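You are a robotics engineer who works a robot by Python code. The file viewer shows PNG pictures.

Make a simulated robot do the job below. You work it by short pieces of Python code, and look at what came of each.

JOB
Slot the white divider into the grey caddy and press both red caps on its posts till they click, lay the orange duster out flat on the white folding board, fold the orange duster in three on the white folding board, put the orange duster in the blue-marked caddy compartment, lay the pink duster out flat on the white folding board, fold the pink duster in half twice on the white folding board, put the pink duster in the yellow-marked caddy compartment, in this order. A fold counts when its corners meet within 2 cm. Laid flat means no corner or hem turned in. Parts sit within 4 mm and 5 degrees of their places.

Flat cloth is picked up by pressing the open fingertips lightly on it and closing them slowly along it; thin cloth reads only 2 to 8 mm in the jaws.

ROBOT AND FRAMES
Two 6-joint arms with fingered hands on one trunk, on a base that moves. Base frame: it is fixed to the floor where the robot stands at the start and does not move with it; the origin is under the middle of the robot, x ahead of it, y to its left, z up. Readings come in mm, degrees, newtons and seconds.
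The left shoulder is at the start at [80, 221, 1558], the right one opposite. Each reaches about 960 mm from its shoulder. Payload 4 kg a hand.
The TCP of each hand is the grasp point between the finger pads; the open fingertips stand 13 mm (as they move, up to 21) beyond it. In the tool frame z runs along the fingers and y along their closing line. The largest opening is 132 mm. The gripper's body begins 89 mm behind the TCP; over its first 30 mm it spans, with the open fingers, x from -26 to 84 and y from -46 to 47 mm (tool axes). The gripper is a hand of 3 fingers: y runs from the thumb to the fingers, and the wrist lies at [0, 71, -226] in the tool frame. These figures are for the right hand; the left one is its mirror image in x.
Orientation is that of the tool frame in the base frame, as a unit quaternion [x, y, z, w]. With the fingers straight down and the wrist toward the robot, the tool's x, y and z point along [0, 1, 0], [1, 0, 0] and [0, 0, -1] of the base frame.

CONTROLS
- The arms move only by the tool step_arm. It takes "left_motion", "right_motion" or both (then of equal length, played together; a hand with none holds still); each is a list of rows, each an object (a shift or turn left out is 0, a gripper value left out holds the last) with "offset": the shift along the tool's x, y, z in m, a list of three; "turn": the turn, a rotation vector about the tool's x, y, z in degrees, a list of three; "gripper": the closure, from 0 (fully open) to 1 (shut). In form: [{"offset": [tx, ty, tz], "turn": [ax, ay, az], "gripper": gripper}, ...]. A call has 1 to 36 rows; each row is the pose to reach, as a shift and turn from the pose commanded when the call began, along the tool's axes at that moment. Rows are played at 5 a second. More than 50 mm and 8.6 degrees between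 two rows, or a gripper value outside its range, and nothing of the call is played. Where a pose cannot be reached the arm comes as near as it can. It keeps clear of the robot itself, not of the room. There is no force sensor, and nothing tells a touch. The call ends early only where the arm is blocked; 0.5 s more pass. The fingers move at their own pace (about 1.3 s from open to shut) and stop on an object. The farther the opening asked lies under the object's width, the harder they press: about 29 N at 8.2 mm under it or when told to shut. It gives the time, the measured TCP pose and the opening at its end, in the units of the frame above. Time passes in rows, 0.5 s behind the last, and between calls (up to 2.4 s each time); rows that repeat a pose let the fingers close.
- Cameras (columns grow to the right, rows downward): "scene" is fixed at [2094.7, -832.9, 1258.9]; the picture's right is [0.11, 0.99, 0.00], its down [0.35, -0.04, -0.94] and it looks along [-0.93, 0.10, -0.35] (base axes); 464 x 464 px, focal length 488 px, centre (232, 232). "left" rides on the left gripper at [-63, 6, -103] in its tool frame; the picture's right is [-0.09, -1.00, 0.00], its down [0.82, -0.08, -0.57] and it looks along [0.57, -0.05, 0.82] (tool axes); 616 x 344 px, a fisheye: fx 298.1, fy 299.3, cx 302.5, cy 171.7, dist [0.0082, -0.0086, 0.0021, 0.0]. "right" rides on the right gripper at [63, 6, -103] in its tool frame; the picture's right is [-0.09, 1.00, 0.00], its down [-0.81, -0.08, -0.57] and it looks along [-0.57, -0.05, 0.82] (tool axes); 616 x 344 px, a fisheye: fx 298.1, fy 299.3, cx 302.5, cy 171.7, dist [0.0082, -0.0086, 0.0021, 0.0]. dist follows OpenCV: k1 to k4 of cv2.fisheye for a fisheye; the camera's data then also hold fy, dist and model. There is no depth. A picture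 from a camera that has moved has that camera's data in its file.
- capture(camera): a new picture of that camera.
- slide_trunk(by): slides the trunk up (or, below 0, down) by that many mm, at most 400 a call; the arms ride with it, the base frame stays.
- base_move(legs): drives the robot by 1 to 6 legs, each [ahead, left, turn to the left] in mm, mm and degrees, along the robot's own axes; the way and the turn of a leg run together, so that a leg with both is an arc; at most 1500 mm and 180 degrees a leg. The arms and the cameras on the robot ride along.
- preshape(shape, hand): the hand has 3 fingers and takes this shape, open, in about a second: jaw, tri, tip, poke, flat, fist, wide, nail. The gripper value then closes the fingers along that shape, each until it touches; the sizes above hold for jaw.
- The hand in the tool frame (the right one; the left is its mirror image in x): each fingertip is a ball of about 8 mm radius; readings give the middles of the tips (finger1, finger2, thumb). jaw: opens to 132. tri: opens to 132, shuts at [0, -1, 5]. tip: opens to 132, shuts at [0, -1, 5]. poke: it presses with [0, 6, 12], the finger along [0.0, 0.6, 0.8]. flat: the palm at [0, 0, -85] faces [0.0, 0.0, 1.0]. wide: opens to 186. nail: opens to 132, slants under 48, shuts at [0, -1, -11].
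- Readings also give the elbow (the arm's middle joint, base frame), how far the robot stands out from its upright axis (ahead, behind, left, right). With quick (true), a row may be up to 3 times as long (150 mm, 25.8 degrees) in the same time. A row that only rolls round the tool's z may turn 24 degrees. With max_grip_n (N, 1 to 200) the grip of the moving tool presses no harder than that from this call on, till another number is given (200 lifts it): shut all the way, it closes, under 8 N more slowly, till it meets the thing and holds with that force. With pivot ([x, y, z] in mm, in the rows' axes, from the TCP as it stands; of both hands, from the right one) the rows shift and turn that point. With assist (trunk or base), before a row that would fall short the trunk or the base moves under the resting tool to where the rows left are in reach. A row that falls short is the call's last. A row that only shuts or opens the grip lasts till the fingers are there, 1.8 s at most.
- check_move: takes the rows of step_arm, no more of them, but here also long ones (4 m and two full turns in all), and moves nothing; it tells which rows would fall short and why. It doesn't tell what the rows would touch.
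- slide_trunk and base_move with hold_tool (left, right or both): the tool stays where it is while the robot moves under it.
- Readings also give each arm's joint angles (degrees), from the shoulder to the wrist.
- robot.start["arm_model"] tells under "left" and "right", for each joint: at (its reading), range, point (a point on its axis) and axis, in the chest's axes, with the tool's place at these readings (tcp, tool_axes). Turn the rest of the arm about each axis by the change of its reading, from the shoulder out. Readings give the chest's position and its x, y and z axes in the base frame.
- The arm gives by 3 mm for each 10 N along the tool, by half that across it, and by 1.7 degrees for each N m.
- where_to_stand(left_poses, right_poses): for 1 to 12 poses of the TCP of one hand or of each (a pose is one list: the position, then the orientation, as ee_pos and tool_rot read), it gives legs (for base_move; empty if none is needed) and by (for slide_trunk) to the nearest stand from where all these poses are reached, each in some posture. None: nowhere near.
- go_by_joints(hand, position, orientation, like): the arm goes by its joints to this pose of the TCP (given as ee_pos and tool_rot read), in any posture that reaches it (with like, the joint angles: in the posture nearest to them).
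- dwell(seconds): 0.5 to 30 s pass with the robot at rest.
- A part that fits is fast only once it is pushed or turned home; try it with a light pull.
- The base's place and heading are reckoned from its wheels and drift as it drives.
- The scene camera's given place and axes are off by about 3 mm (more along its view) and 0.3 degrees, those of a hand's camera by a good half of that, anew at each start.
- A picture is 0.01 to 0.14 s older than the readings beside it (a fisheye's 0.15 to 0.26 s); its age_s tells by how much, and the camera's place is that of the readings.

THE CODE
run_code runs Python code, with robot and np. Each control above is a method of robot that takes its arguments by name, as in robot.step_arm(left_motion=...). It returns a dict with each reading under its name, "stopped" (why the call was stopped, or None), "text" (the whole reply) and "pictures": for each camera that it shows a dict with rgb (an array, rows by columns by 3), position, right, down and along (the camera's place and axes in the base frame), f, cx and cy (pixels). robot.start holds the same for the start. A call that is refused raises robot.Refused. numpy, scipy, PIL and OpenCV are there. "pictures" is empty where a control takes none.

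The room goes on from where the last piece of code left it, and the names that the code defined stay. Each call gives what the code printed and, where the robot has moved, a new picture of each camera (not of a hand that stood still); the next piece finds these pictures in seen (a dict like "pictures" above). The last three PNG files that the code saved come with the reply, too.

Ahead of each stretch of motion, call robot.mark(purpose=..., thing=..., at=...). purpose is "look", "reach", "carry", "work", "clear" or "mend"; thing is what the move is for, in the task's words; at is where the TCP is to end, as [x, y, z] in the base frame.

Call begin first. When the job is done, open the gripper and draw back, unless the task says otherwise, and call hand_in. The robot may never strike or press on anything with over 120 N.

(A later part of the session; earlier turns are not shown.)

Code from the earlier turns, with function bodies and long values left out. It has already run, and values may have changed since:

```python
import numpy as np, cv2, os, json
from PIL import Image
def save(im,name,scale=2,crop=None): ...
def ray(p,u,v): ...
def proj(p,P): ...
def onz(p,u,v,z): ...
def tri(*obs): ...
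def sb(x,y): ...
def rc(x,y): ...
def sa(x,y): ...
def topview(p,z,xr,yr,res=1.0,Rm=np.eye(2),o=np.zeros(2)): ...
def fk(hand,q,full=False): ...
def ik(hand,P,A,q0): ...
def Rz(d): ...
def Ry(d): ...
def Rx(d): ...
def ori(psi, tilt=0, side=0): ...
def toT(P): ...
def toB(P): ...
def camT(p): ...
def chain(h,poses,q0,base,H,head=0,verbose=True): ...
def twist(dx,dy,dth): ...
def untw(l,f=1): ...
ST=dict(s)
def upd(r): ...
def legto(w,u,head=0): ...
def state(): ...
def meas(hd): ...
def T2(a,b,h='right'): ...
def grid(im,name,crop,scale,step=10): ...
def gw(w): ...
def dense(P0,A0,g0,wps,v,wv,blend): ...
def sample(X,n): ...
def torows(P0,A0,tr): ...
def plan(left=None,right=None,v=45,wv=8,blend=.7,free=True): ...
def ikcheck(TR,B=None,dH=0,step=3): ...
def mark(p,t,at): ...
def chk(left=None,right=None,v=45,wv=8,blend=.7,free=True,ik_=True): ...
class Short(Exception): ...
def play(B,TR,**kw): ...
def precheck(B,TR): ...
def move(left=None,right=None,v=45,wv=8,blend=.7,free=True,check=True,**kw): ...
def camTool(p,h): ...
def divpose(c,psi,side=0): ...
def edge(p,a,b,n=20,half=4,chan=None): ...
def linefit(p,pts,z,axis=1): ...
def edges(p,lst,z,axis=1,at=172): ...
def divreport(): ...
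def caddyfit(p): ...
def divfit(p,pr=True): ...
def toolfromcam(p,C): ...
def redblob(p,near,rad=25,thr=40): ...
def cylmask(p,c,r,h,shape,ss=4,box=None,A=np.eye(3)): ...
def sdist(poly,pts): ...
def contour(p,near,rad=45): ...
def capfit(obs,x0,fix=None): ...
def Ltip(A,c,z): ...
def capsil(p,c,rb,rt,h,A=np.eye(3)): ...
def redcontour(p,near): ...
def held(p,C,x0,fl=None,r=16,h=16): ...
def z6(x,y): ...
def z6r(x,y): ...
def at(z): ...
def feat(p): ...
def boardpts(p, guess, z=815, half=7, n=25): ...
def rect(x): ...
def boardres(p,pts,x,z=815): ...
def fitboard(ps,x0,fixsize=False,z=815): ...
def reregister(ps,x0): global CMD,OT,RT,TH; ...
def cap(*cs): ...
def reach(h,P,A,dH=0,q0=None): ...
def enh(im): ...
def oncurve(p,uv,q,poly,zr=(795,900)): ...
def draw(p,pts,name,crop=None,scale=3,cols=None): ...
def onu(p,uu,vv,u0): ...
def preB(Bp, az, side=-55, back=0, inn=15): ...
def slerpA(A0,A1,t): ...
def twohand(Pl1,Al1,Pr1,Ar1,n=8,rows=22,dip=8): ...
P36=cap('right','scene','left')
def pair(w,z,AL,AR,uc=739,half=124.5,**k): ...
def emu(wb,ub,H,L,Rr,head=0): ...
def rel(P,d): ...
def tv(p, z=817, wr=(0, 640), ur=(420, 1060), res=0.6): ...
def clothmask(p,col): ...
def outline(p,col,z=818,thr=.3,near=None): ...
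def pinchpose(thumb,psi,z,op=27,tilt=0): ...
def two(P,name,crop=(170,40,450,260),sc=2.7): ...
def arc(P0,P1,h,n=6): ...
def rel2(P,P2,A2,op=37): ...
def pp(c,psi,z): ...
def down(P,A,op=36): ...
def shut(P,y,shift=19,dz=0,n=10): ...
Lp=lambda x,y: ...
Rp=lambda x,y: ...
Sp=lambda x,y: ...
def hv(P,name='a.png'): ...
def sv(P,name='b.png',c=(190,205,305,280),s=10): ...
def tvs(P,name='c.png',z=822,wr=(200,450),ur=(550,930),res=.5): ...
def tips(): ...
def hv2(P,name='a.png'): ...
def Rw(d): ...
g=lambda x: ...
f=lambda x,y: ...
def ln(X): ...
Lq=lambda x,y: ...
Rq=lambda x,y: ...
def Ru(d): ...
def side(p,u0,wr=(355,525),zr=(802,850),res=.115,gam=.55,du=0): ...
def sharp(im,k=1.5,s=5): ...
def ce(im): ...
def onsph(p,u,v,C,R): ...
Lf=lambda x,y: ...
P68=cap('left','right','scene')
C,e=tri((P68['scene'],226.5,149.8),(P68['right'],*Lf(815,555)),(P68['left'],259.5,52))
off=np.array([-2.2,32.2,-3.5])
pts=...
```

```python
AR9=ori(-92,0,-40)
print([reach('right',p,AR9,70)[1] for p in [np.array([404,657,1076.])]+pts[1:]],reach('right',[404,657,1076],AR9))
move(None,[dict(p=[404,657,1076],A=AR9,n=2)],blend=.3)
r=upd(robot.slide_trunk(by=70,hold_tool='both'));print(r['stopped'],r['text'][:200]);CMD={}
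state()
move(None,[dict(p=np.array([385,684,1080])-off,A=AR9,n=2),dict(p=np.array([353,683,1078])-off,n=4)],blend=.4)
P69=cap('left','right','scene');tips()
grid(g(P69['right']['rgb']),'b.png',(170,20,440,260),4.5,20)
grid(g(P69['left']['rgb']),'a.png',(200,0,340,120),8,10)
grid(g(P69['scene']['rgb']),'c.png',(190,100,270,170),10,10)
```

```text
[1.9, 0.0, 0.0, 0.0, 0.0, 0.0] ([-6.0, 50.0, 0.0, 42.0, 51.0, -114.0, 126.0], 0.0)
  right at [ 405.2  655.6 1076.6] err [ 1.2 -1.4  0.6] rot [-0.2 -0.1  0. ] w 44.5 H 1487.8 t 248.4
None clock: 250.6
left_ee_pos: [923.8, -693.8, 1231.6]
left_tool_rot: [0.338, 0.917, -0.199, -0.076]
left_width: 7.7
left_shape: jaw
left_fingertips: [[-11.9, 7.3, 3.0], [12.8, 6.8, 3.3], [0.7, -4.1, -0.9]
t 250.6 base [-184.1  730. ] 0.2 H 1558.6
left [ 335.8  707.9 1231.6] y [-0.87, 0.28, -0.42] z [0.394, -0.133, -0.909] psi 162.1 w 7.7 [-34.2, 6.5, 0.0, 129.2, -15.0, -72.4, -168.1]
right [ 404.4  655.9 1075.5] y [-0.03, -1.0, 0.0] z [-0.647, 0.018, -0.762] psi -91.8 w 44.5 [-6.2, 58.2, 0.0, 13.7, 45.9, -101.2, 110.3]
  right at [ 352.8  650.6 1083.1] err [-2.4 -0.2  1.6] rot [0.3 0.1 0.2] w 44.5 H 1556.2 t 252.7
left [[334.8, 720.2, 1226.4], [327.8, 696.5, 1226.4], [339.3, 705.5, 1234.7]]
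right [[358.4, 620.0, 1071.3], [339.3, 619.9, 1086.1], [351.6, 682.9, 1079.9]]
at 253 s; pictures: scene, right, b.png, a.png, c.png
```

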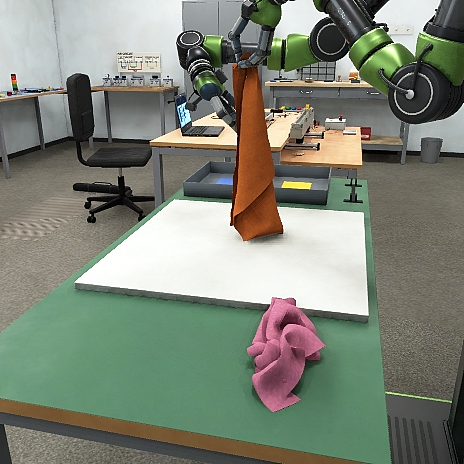

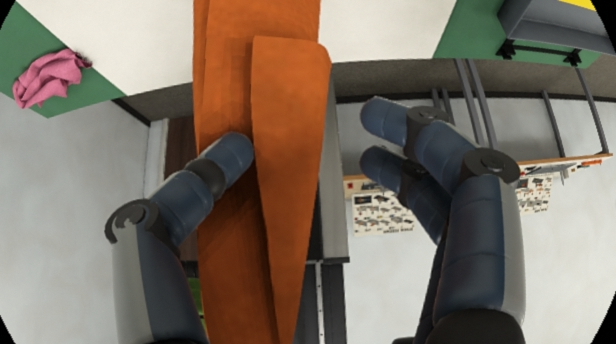

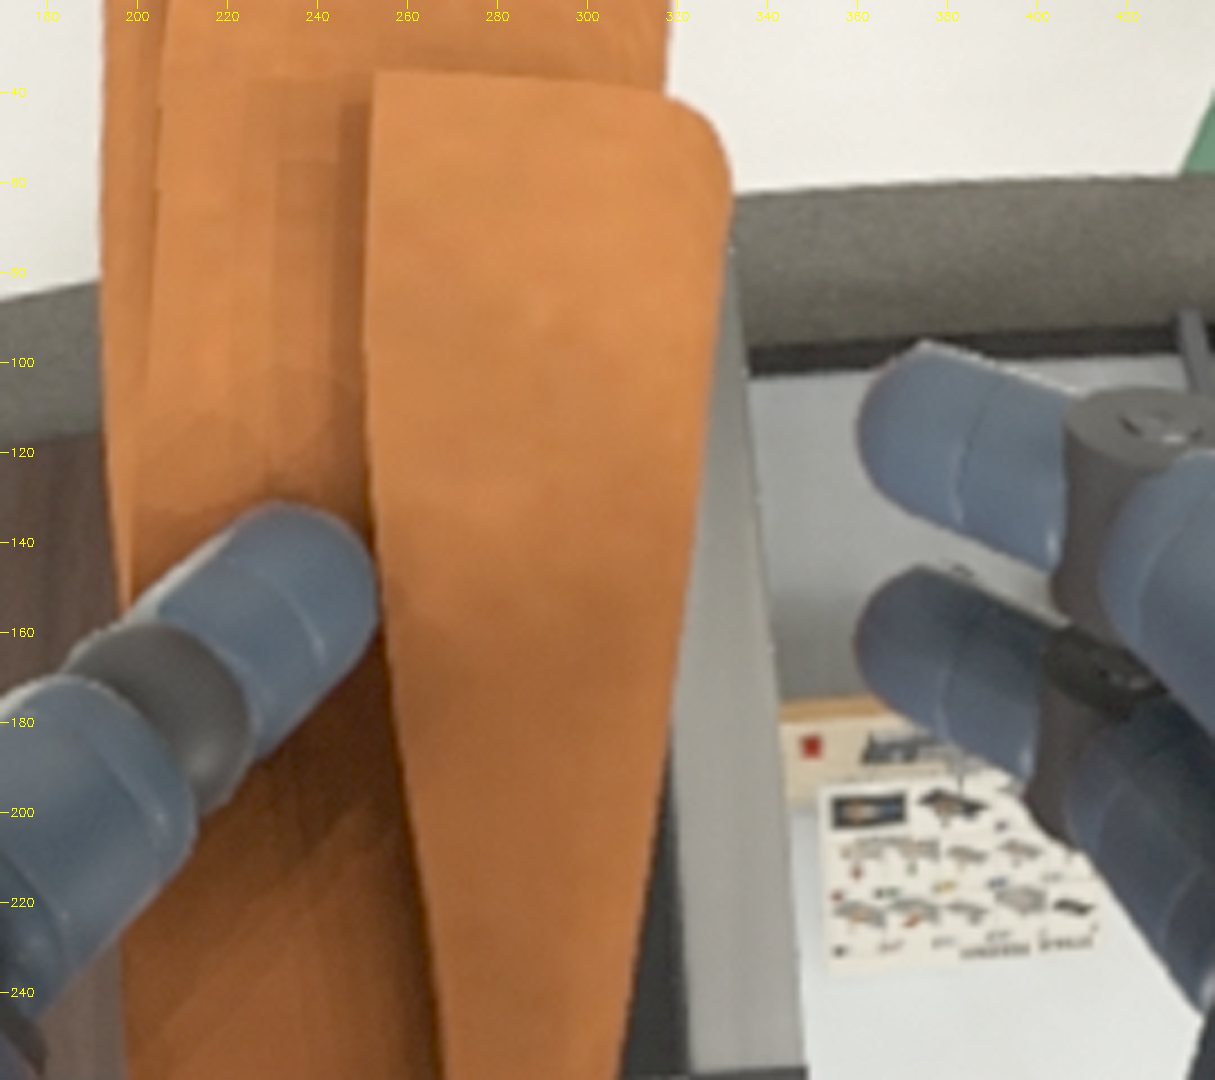

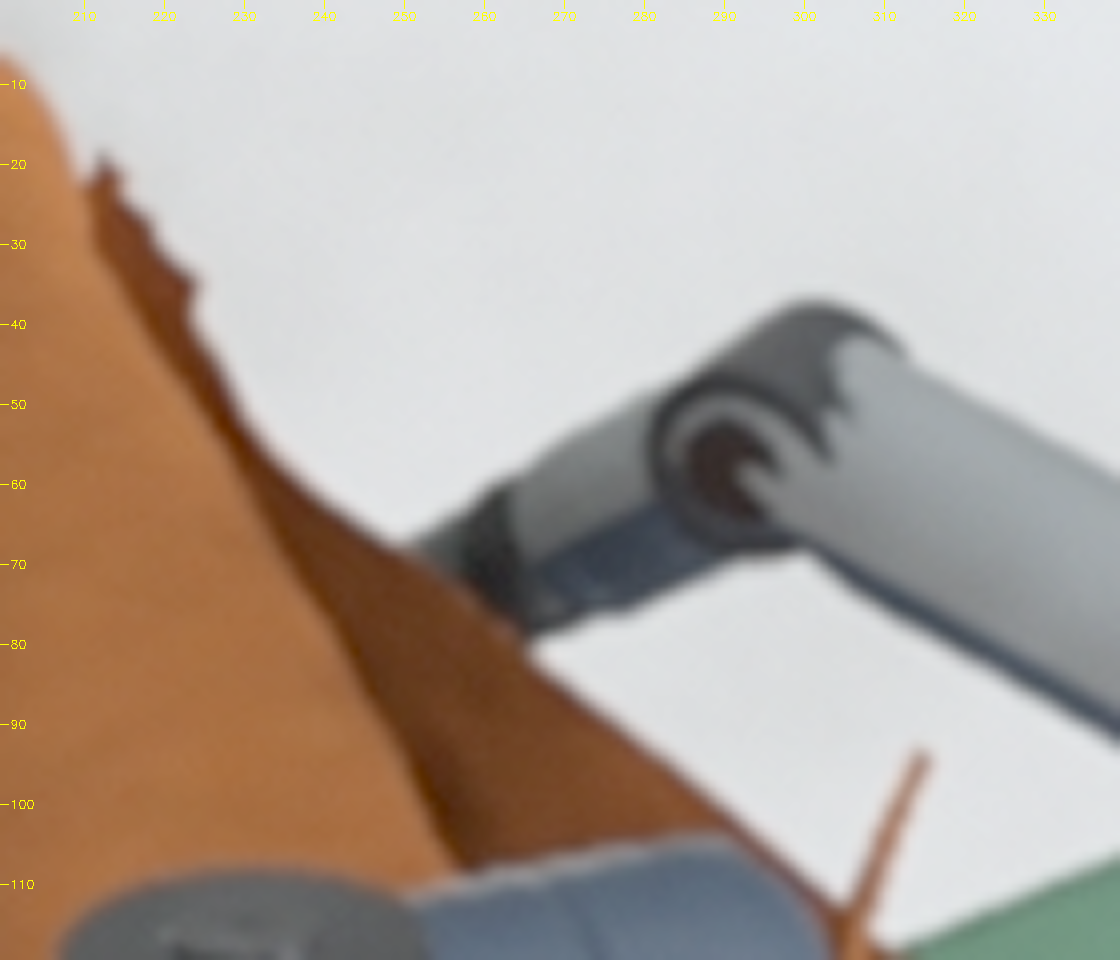

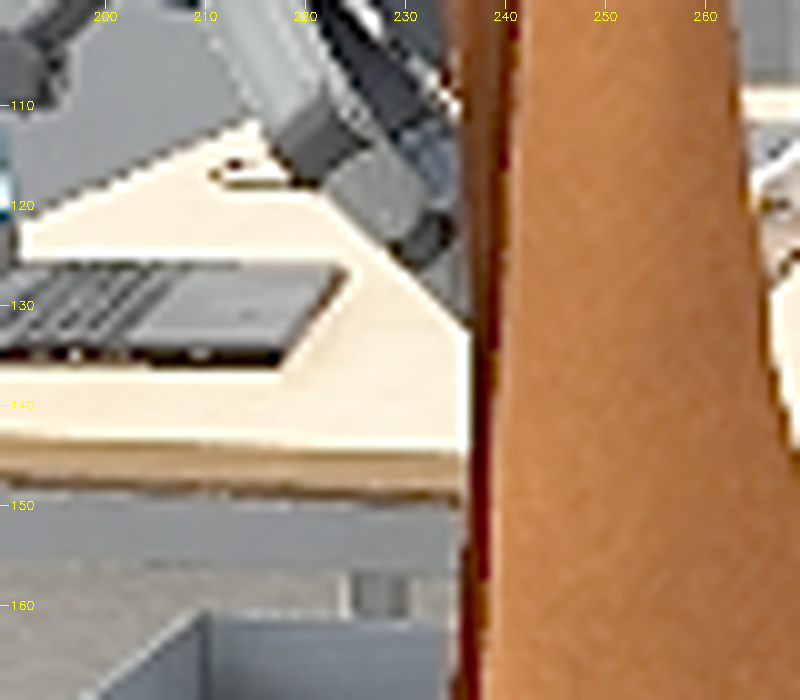

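```python
print(P69['right']['position'])
for z in(1024,1027,1030): print(onz(P69['right'],253,35,z).round(1),onz(P69['right'],331,55,z-7).round(1))
print(onz(P68['right'],276,112,1027),onz(P68['right'],338,117.5,1020))
```

```text
[ 467.6  642.9 1120.5]
[ 361.5  672.1 1024. ] [ 328.8  635.5 1017. ]
[ 364.8  671.2 1027. ] [ 332.8  635.7 1020. ]
[ 368.1  670.3 1030. ] [ 336.9  635.9 1023. ]
[ 380.4  684.7 1027. ] [ 350.2  644.6 1020. ]
at 253 s; pictures: none, as the robot has not moved
```

```python
off=np.array([-1.2,32.3,-3.2])
mark('reach','orange duster',np.array([358,664,1045])-off)
move(None,[dict(p=np.array([351.5,682,1048])-off,n=3),dict(p=np.array([352,668,1045])-off,n=2.5),dict(p=np.array([360,663,1044])-off,n=2)],blend=.3)
P70=cap('left','right','scene');tips()
grid(g(P70['right']['rgb']),'b.png',(170,20,440,260),4.5,20)
grid(g(P70['scene']['rgb']),'c.png',(190,100,270,170),10,10)
```

```text
right at [ 362.5  629.6 1047.2] err [ 1.3 -1.1  0. ] rot [-0.1 -0.  -0.1] w 44.5 H 1556.2 t 255.7
left [[334.9, 720.1, 1226.5], [327.8, 696.4, 1226.5], [339.3, 705.4, 1234.8]]
right [[368.0, 599.0, 1035.5], [348.9, 598.9, 1050.2], [361.4, 661.9, 1043.9]]
at 256 s; pictures: scene, right, b.png, c.png
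```

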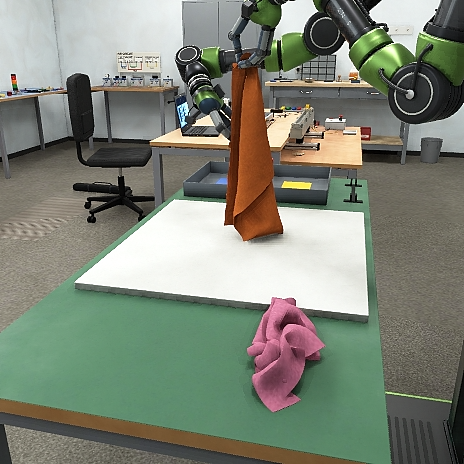

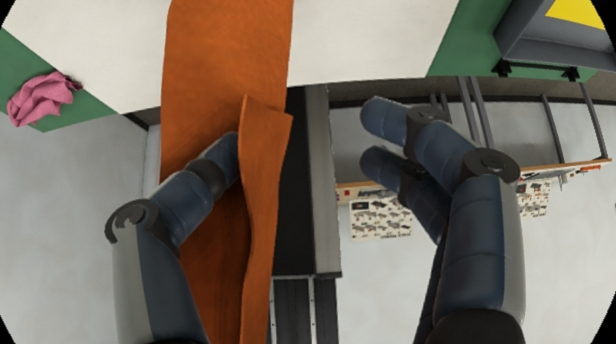

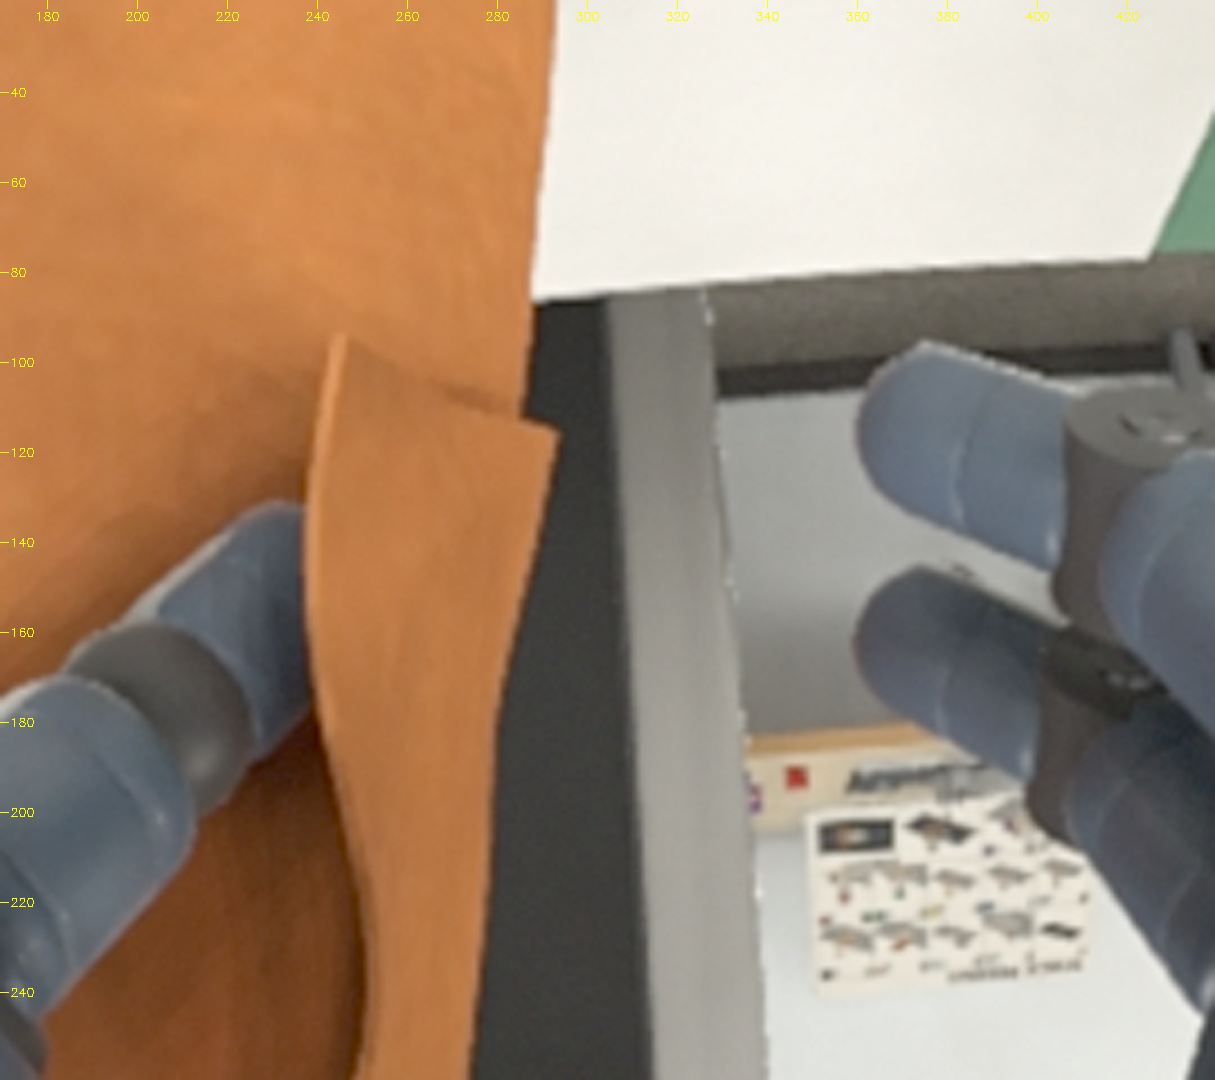

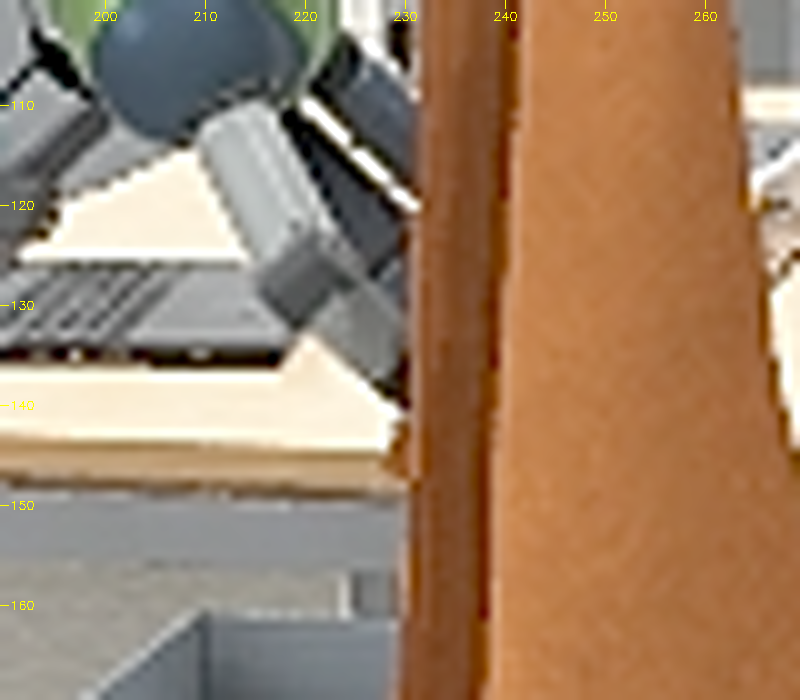

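```python
Pr,Ar=CMD['right']
mark('mend','orange duster',Pr+[11,22,0])
move(None,[dict(p=Pr+[8,8,0],g=gw(27),n=2.5),dict(p=Pr+[11,22,0],g=1,n=4),dict(n=1)],free=False,blend=.3)
P71=cap('left','right','scene');tips()
grid(g(P71['right']['rgb']),'b.png',(170,20,440,260),4.5,20)
```

```text
right at [ 371.8  653.3 1047.6] err [-0.4  0.6  0.4] rot [ 0.1 -0.1 -0. ] w 0.0 H 1556.2 t 259.4
left [[335.0, 720.1, 1226.4], [327.9, 696.4, 1226.4], [339.4, 705.5, 1234.7]]
right [[378.1, 652.1, 1037.0], [358.1, 649.8, 1051.4], [369.3, 657.0, 1044.6]]
at 260 s; pictures: scene, right, b.png
```

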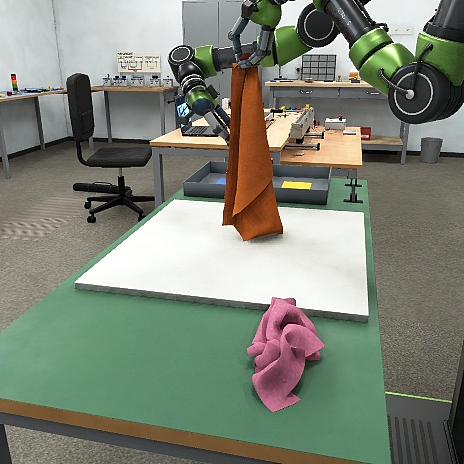

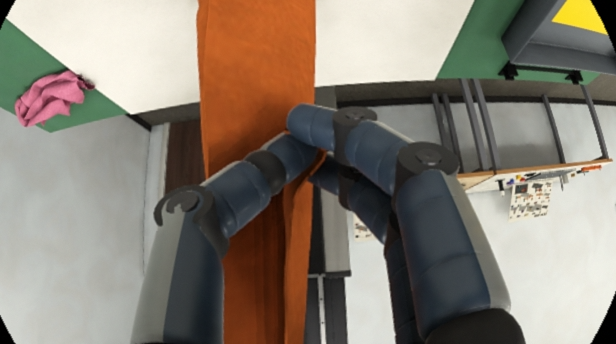

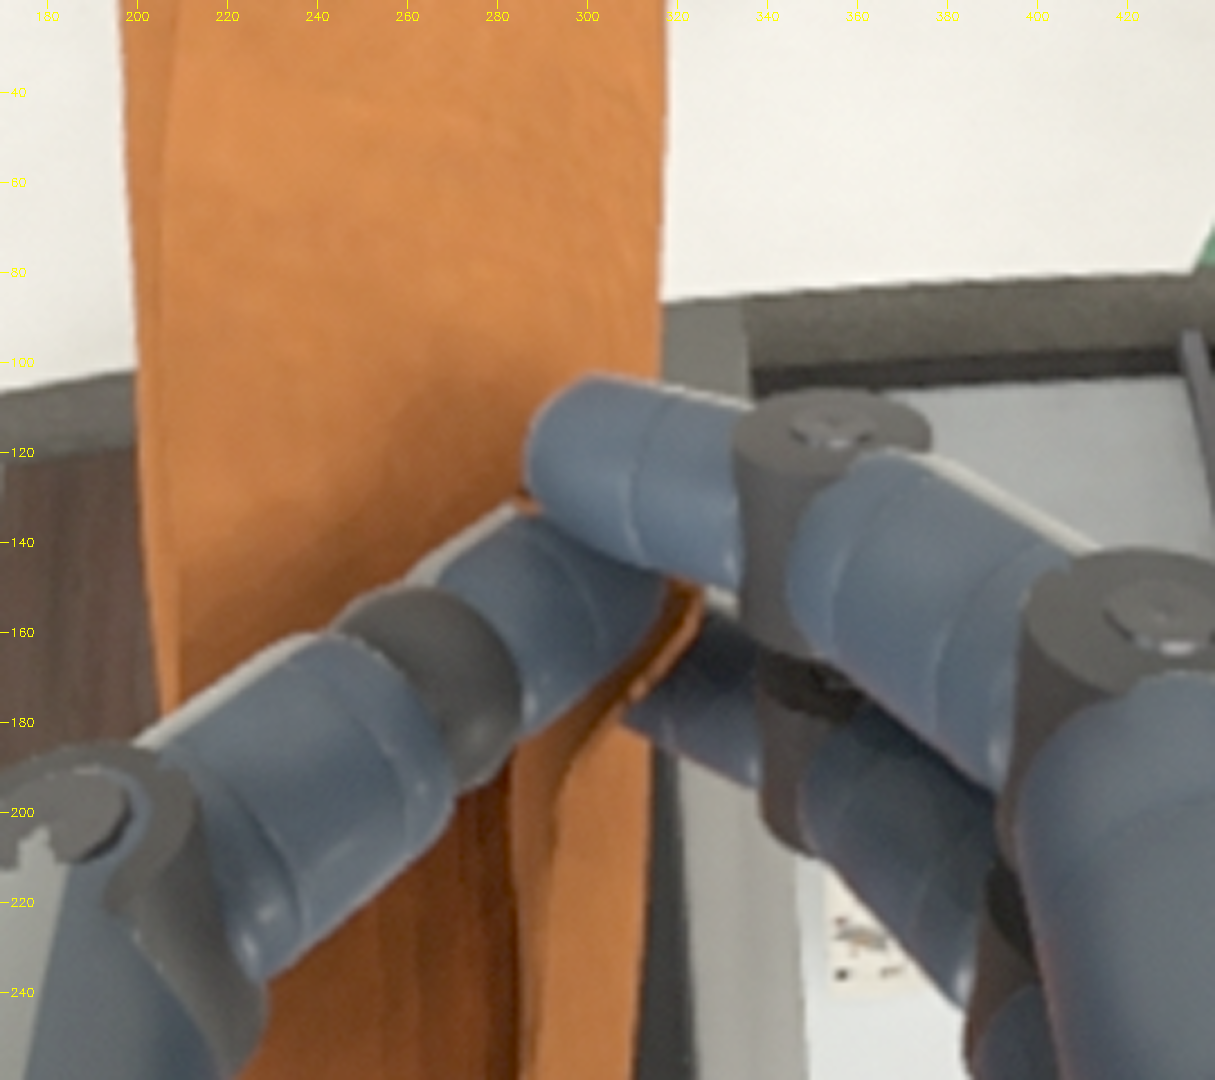

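```python
Pr,Ar=CMD['right']
mark('mend','orange duster',Pr+[18,-25,12])
move(None,[dict(p=Pr+[18,-25,12],A=ori(-102,0,-40),n=3)],free=False,blend=.3)
P72=cap('left','right','scene');tips()
grid(g(P72['right']['rgb']),'b.png',(170,20,440,260),4.5,20)
grid(g(P72['scene']['rgb']),'c.png',(190,100,270,170),10,10)
```

```text
right at [ 390.5  626.1 1059.2] err [ 0.3 -1.6  0. ] rot [ 0.1 -0.2 -0.2] w 0.0 H 1556.2 t 261.3
left [[335.0, 719.8, 1226.4], [327.9, 696.1, 1226.4], [339.4, 705.2, 1234.7]]
right [[396.6, 623.7, 1048.6], [377.2, 625.8, 1062.7], [388.8, 630.2, 1056.1]]
at 262 s; pictures: scene, right, b.png, c.png
```

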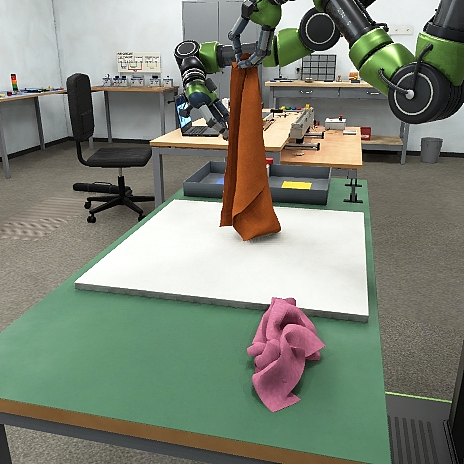

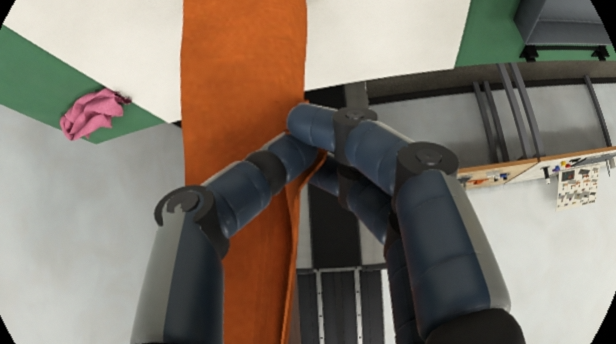

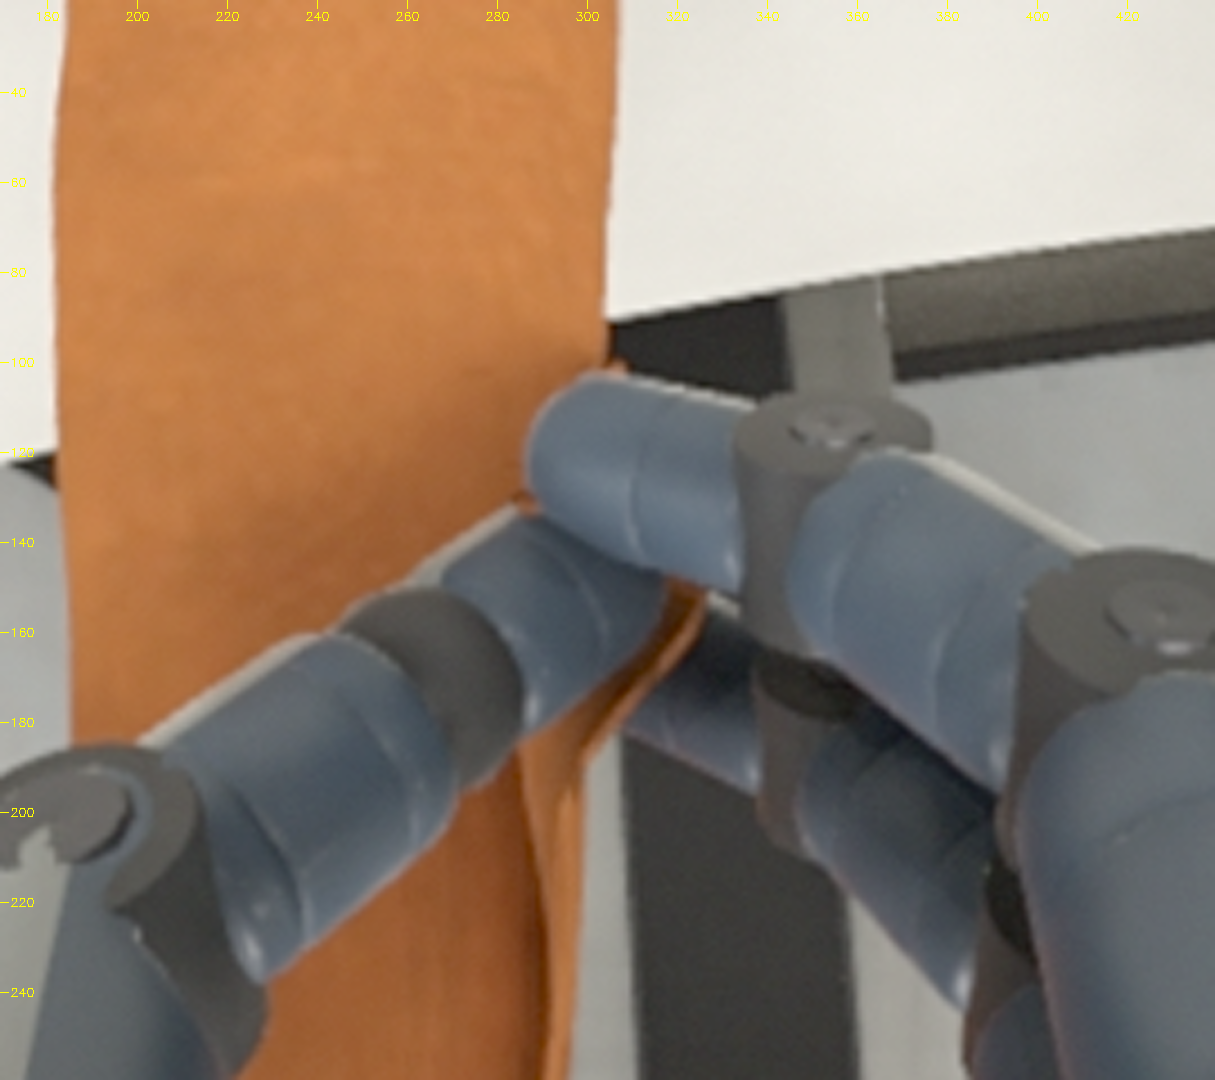

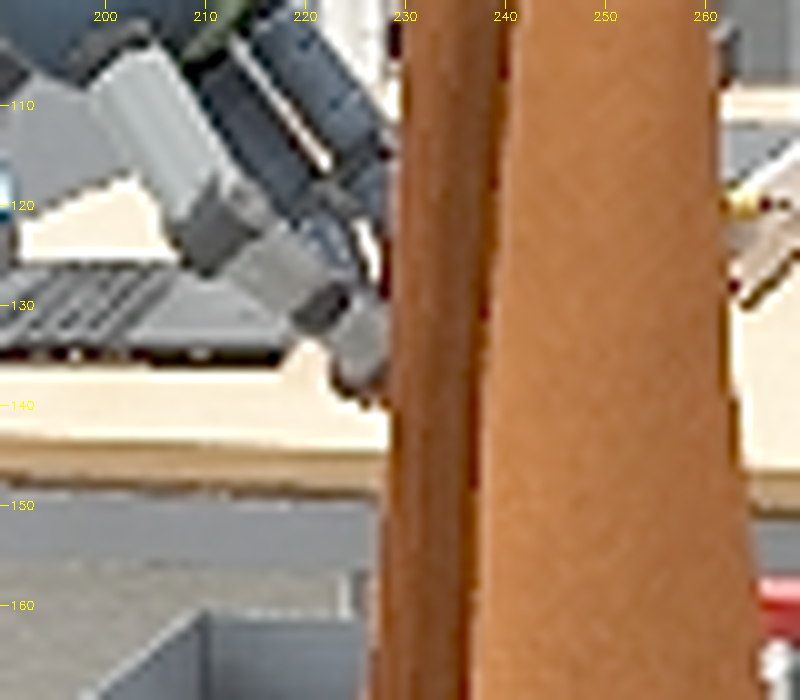

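```python
CMD['left']=meas('left')
ALs=ori(-178,-5);ARs=ori(-150)
L,Rr=twohand([500,856,1280],ALs,[500,624,1280],ARs,rows=16,dip=0)
mark('mend','orange duster',[500,856,1280])
move(L,Rr,free=['left'],blend=.8)
P73=cap('left','right','scene');tips();hv2(P73)
grid(g(P73['scene']['rgb']),'b.png',(110,0,270,260),4.5,10)
```

```text
STOPPED stopped in row 19 (right hand): the arm was blocked; the commanded pose is now the measured one
  left at [ 491.7  851.7 1280.4] err [-8.3 -4.3  0.4] rot [-0.3 -1.1 -0.9] w 7.7 H 1557.7 t 266.1
  right at [ 494.   621.5 1269.9] err [ -6.   -2.5 -10.1] rot [1.1 1.3 2. ] w 0.0 H 1557.7 t 266.1
Traceback (most recent call last):
  File "code142", line 6, in <module>
    move(L,Rr,free=['left'],blend=.8)
    ~~~~^^^^^^^^^^^^^^^^^^^^^^^^^^^^^
  File "code16", line 32, in move
    return play(B,TR,**kw)
  File "code16", line 19, in play
    raise Short(bad)
Short: stopped in row 19 (right hand): the arm was blocked; the commanded pose is now the measured one[]
at 266 s; pictures: scene, right, left
```

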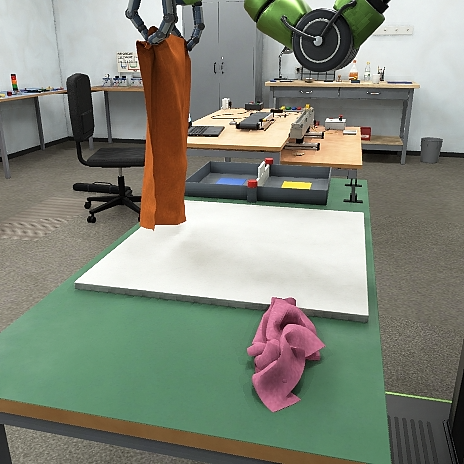

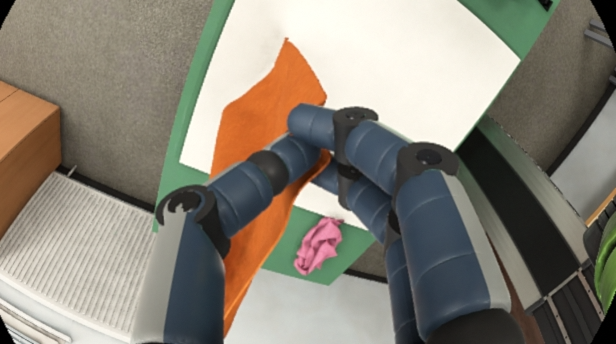

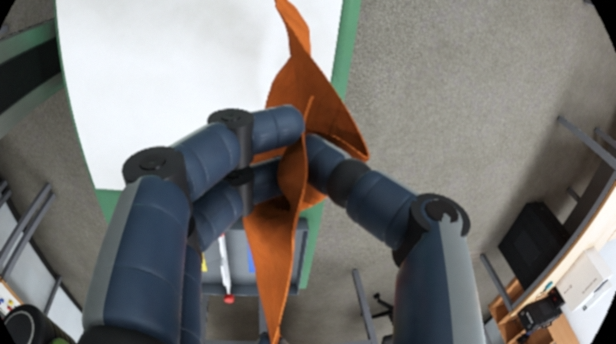

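```python
print(ST['text'][:1500]);state()
P73=cap('left','right','scene');tips();hv2(P73)
grid(g(P73['scene']['rgb']),'b.png',(110,0,270,260),4.5,10)
```

```text
clock: 266.1
left_ee_pos: [996.8, -892.9, 1280.4]
left_tool_rot: [0.186, 0.981, -0.052, -0.013]
left_width: 7.7
left_shape: jaw
left_fingertips: [[-11.9, 7.3, 3.0], [11.8, 6.2, 3.2], [0.7, -4.1, -0.9]]
left_joint angles: [-11.6, 35.2, 0.0, 102.1, -8.7, -91.6, -171.3]
left_elbow: [1179.8, -589.6, 1273.8]
right_ee_pos: [783.3, -806.8, 1269.9]
right_tool_rot: [-0.082, 0.996, 0.006, 0.014]
right_width: 0.0
right_shape: jaw
right_fingertips: [[11.7, 1.1, 4.0], [-11.9, 4.2, 7.4], [-0.6, -3.2, 3.1]]
right_joint angles: [-7.3, 39.4, 0.0, 93.8, 16.5, -96.5, 163.4]
right_elbow: [838.7, -467.6, 1289.1]
left joints allow a turn about the tool's z of: [0.0, -70.0]
right joints allow a turn about the tool's z of: [10.0, -60.0]
trunk travel left (down, up): [-809.0, 31.0]
robot x, y, heading: [1143.6, -222.1, -112.3]
stands out: [730.0, 290.0, 305.0, 302.0]
chest position: [1141.4, -226.9, 1557.7]
chest axes: [[-0.3805, -0.9248, -0.0033], [0.9248, -0.3805, 0.0003], [-0.0016, -0.0029, 1.0]]
stopped in row 19 (right hand): the arm was blocked; the commanded pose is now the measured one
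t 266.1 base [-184.1  730. ] 0.2 H 1557.7
left [ 491.7  851.7 1280.4] y [-0.99, -0.02, -0.11] z [0.107, -0.004, -0.994] psi -178.9 w 7.7 [-11.6, 35.2, 0.0, 102.1, -8.7, -91.6, -171.3]
right [ 494.   621.5 1269.9] y [-0.85, -0.53, 0.01] z [-0.024, 0.019, -1.0] psi -148.0 w 0.0 [-7.3, 39.4, 0.0, 93.8, 16.5, -96.5, 163.4]
left [[484.5, 863.4, 1276.6], [486.1, 839.7, 1276.6], [495.7, 851.0, 1281.7]]
right [[499.2, 611.0, 1265.6], [484.0, 629.5, 1262.9], [496.4, 623.7, 1266.8]]
at 269 s; pictures: a.png, b.png
```

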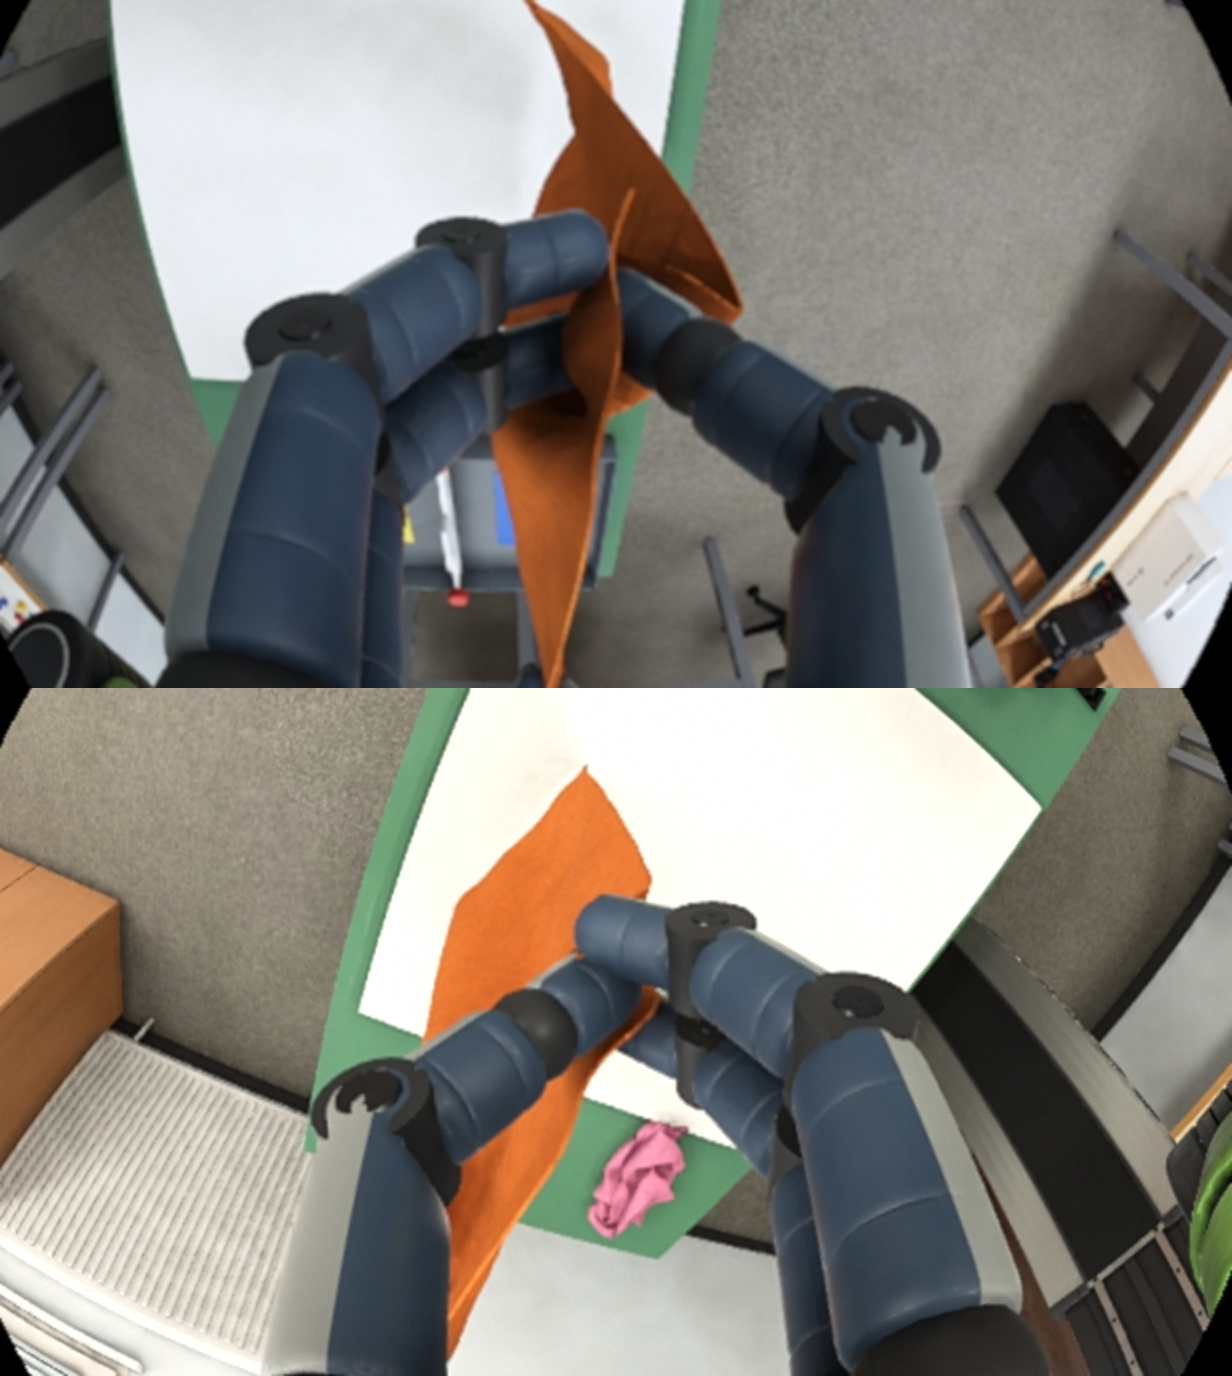

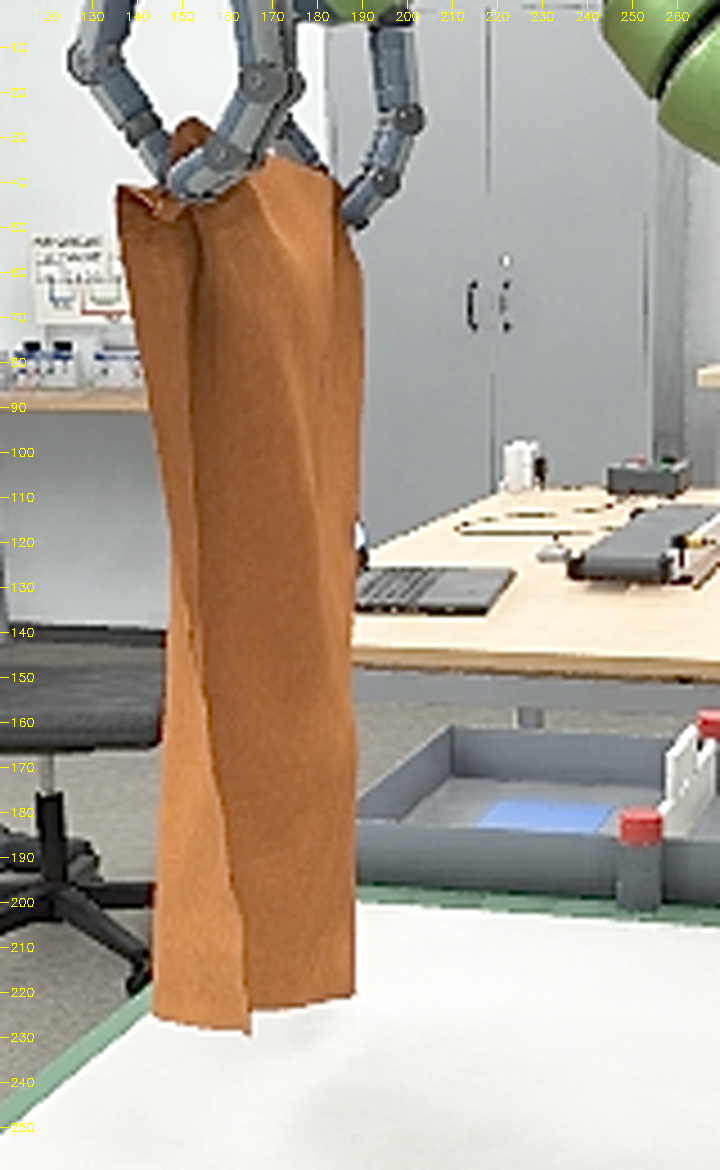

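```python
ims=[cv2.resize(g(P['scene']['rgb'])[0:260,110:230],None,fx=4,fy=4,interpolation=cv2.INTER_CUBIC) for P in(P36,P73) if 'scene' in P]
Image.fromarray(np.hstack(ims)).save('b.png');hv2(P36)
print(tri((P73['scene'],165,229.5),(P73['left'],263,0)),onz(P73['right'],293,39,835))
```

```text
(array([467.2, 889. , 885.7]), [0.2, 0.2]) [486.1 664.2 835. ]
at 269 s; pictures: b.png, a.png
```

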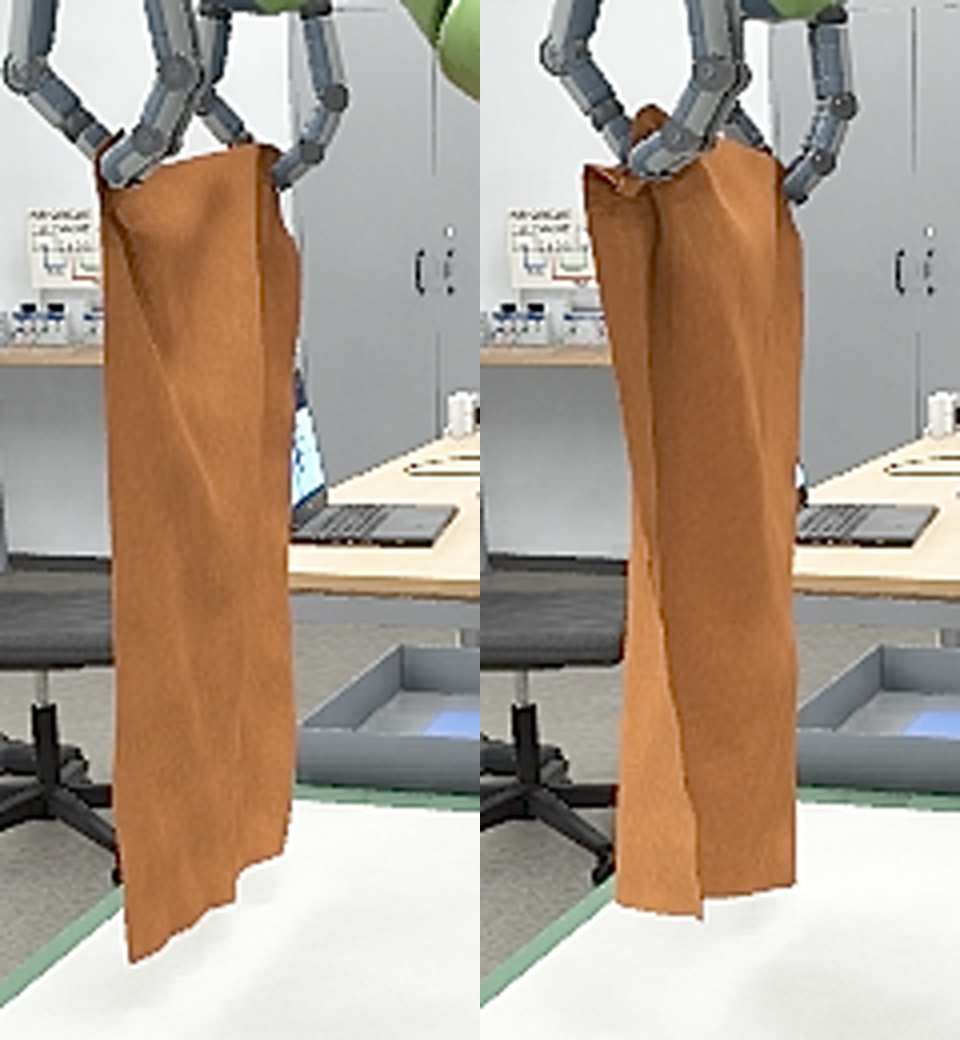

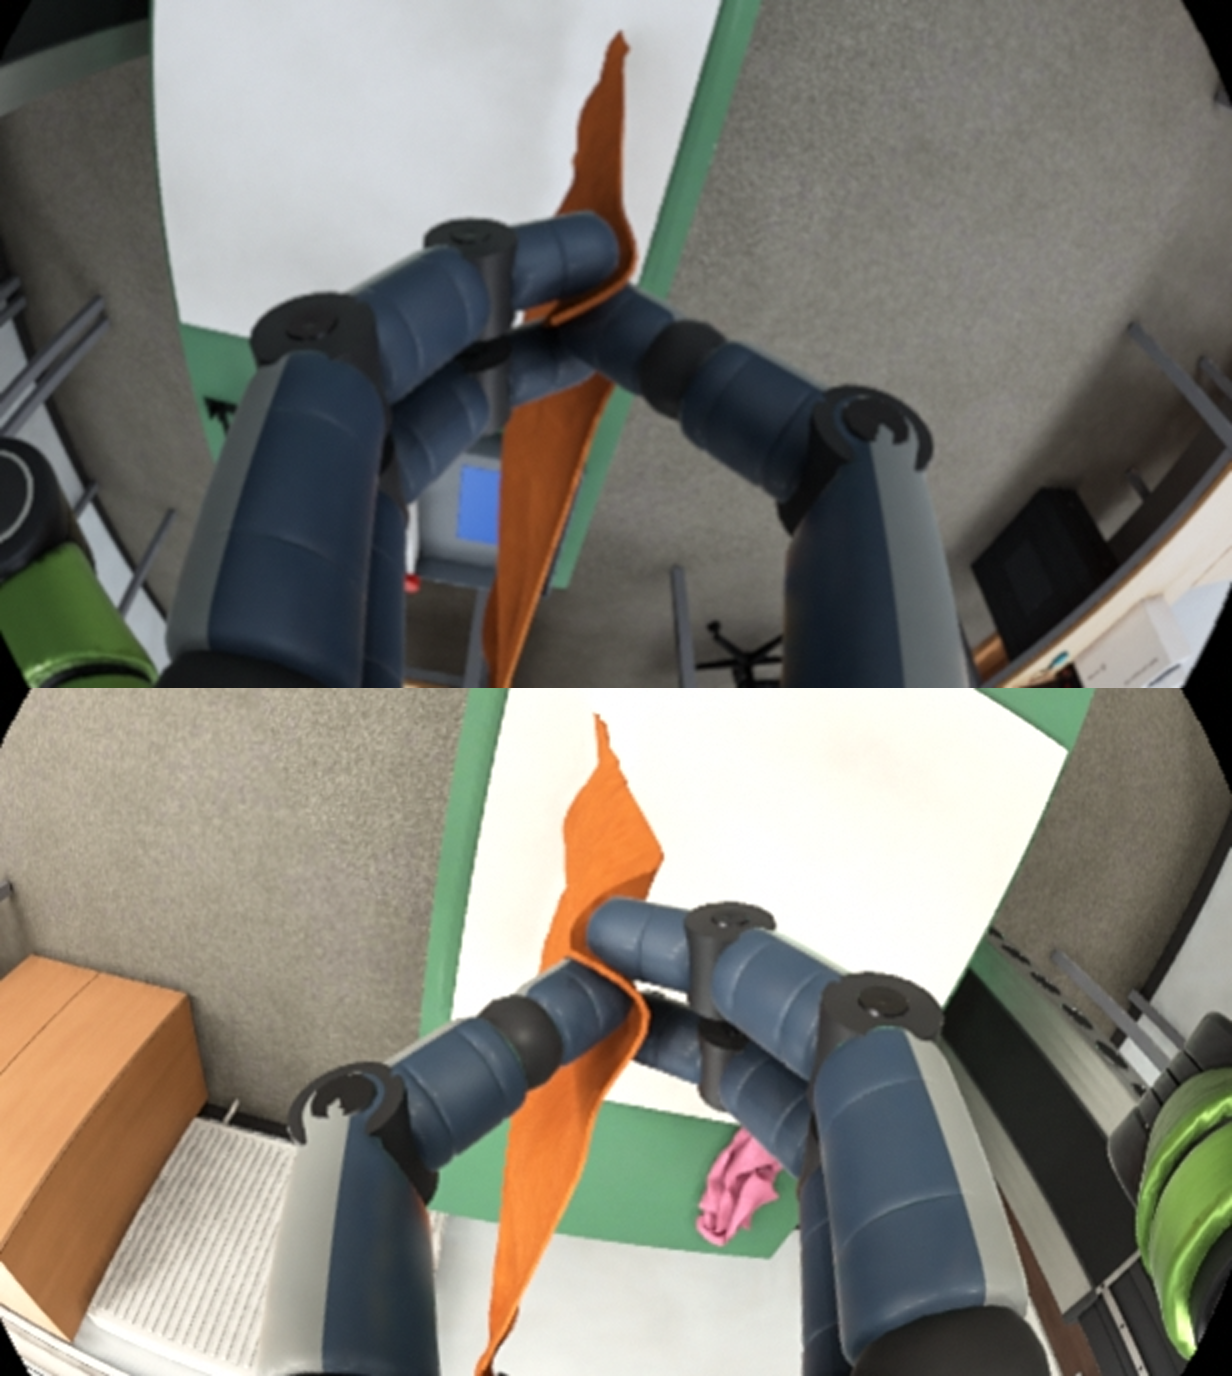

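```python
ARh=ori(-150); ALw=ori(-152,0,52)
print(reach('right',[480,680,1310],ARh),reach('left',[440,750,1085],ALw))
CMD={'left':meas('left'),'right':meas('right')}
L,Rr=twohand([440,750,1088],ALw,[480,680,1310],ARh,rows=14,dip=0)
Pe=np.array([440,750,1088.])
L+= [dict(g=gw(45),n=3),dict(p=Pe-45*ALw[:,2]+[0,0,-25],n=3)]; Rr+=[dict(n=6)]
mark('mend','orange duster',Pe)
move(L,Rr,blend=.7)
robot.dwell(seconds=1)
P74=cap('left','right','scene');tips()
grid(g(P74['scene']['rgb']),'b.png',(130,0,290,260),4.5,10)
Image.fromarray(g(cv2.resize(P74['left']['rgb'][::-1,::-1],None,fx=2.4,fy=2.4,interpolation=cv2.INTER_CUBIC))).save('a.png')
```

```text
([-14.0, 43.0, 0.0, 95.0, 10.0, -99.0, 169.0], 0.0) ([-11.0, 4.0, 0.0, 98.0, 6.0, -41.0, -123.0], 0.0)
  left at [ 423.9  780.5 1089.5] err [ 0.5 -0.8 -1.2] rot [ 0.1 -0.1 -0. ] w 44.7 H 1555.9 t 275.1
  right at [ 480.6  682.1 1309.1] err [ 0.6  2.1 -0.9] rot [-0.1  0.1  0.2] w 0.0 H 1555.9 t 275.1
left [[396.0, 769.3, 1076.4], [403.3, 756.4, 1095.9], [453.1, 793.4, 1086.9]]
right [[485.5, 671.5, 1305.1], [470.9, 690.3, 1301.7], [483.0, 684.2, 1306.0]]
at 277 s; pictures: scene, right, left, b.png, a.png
```

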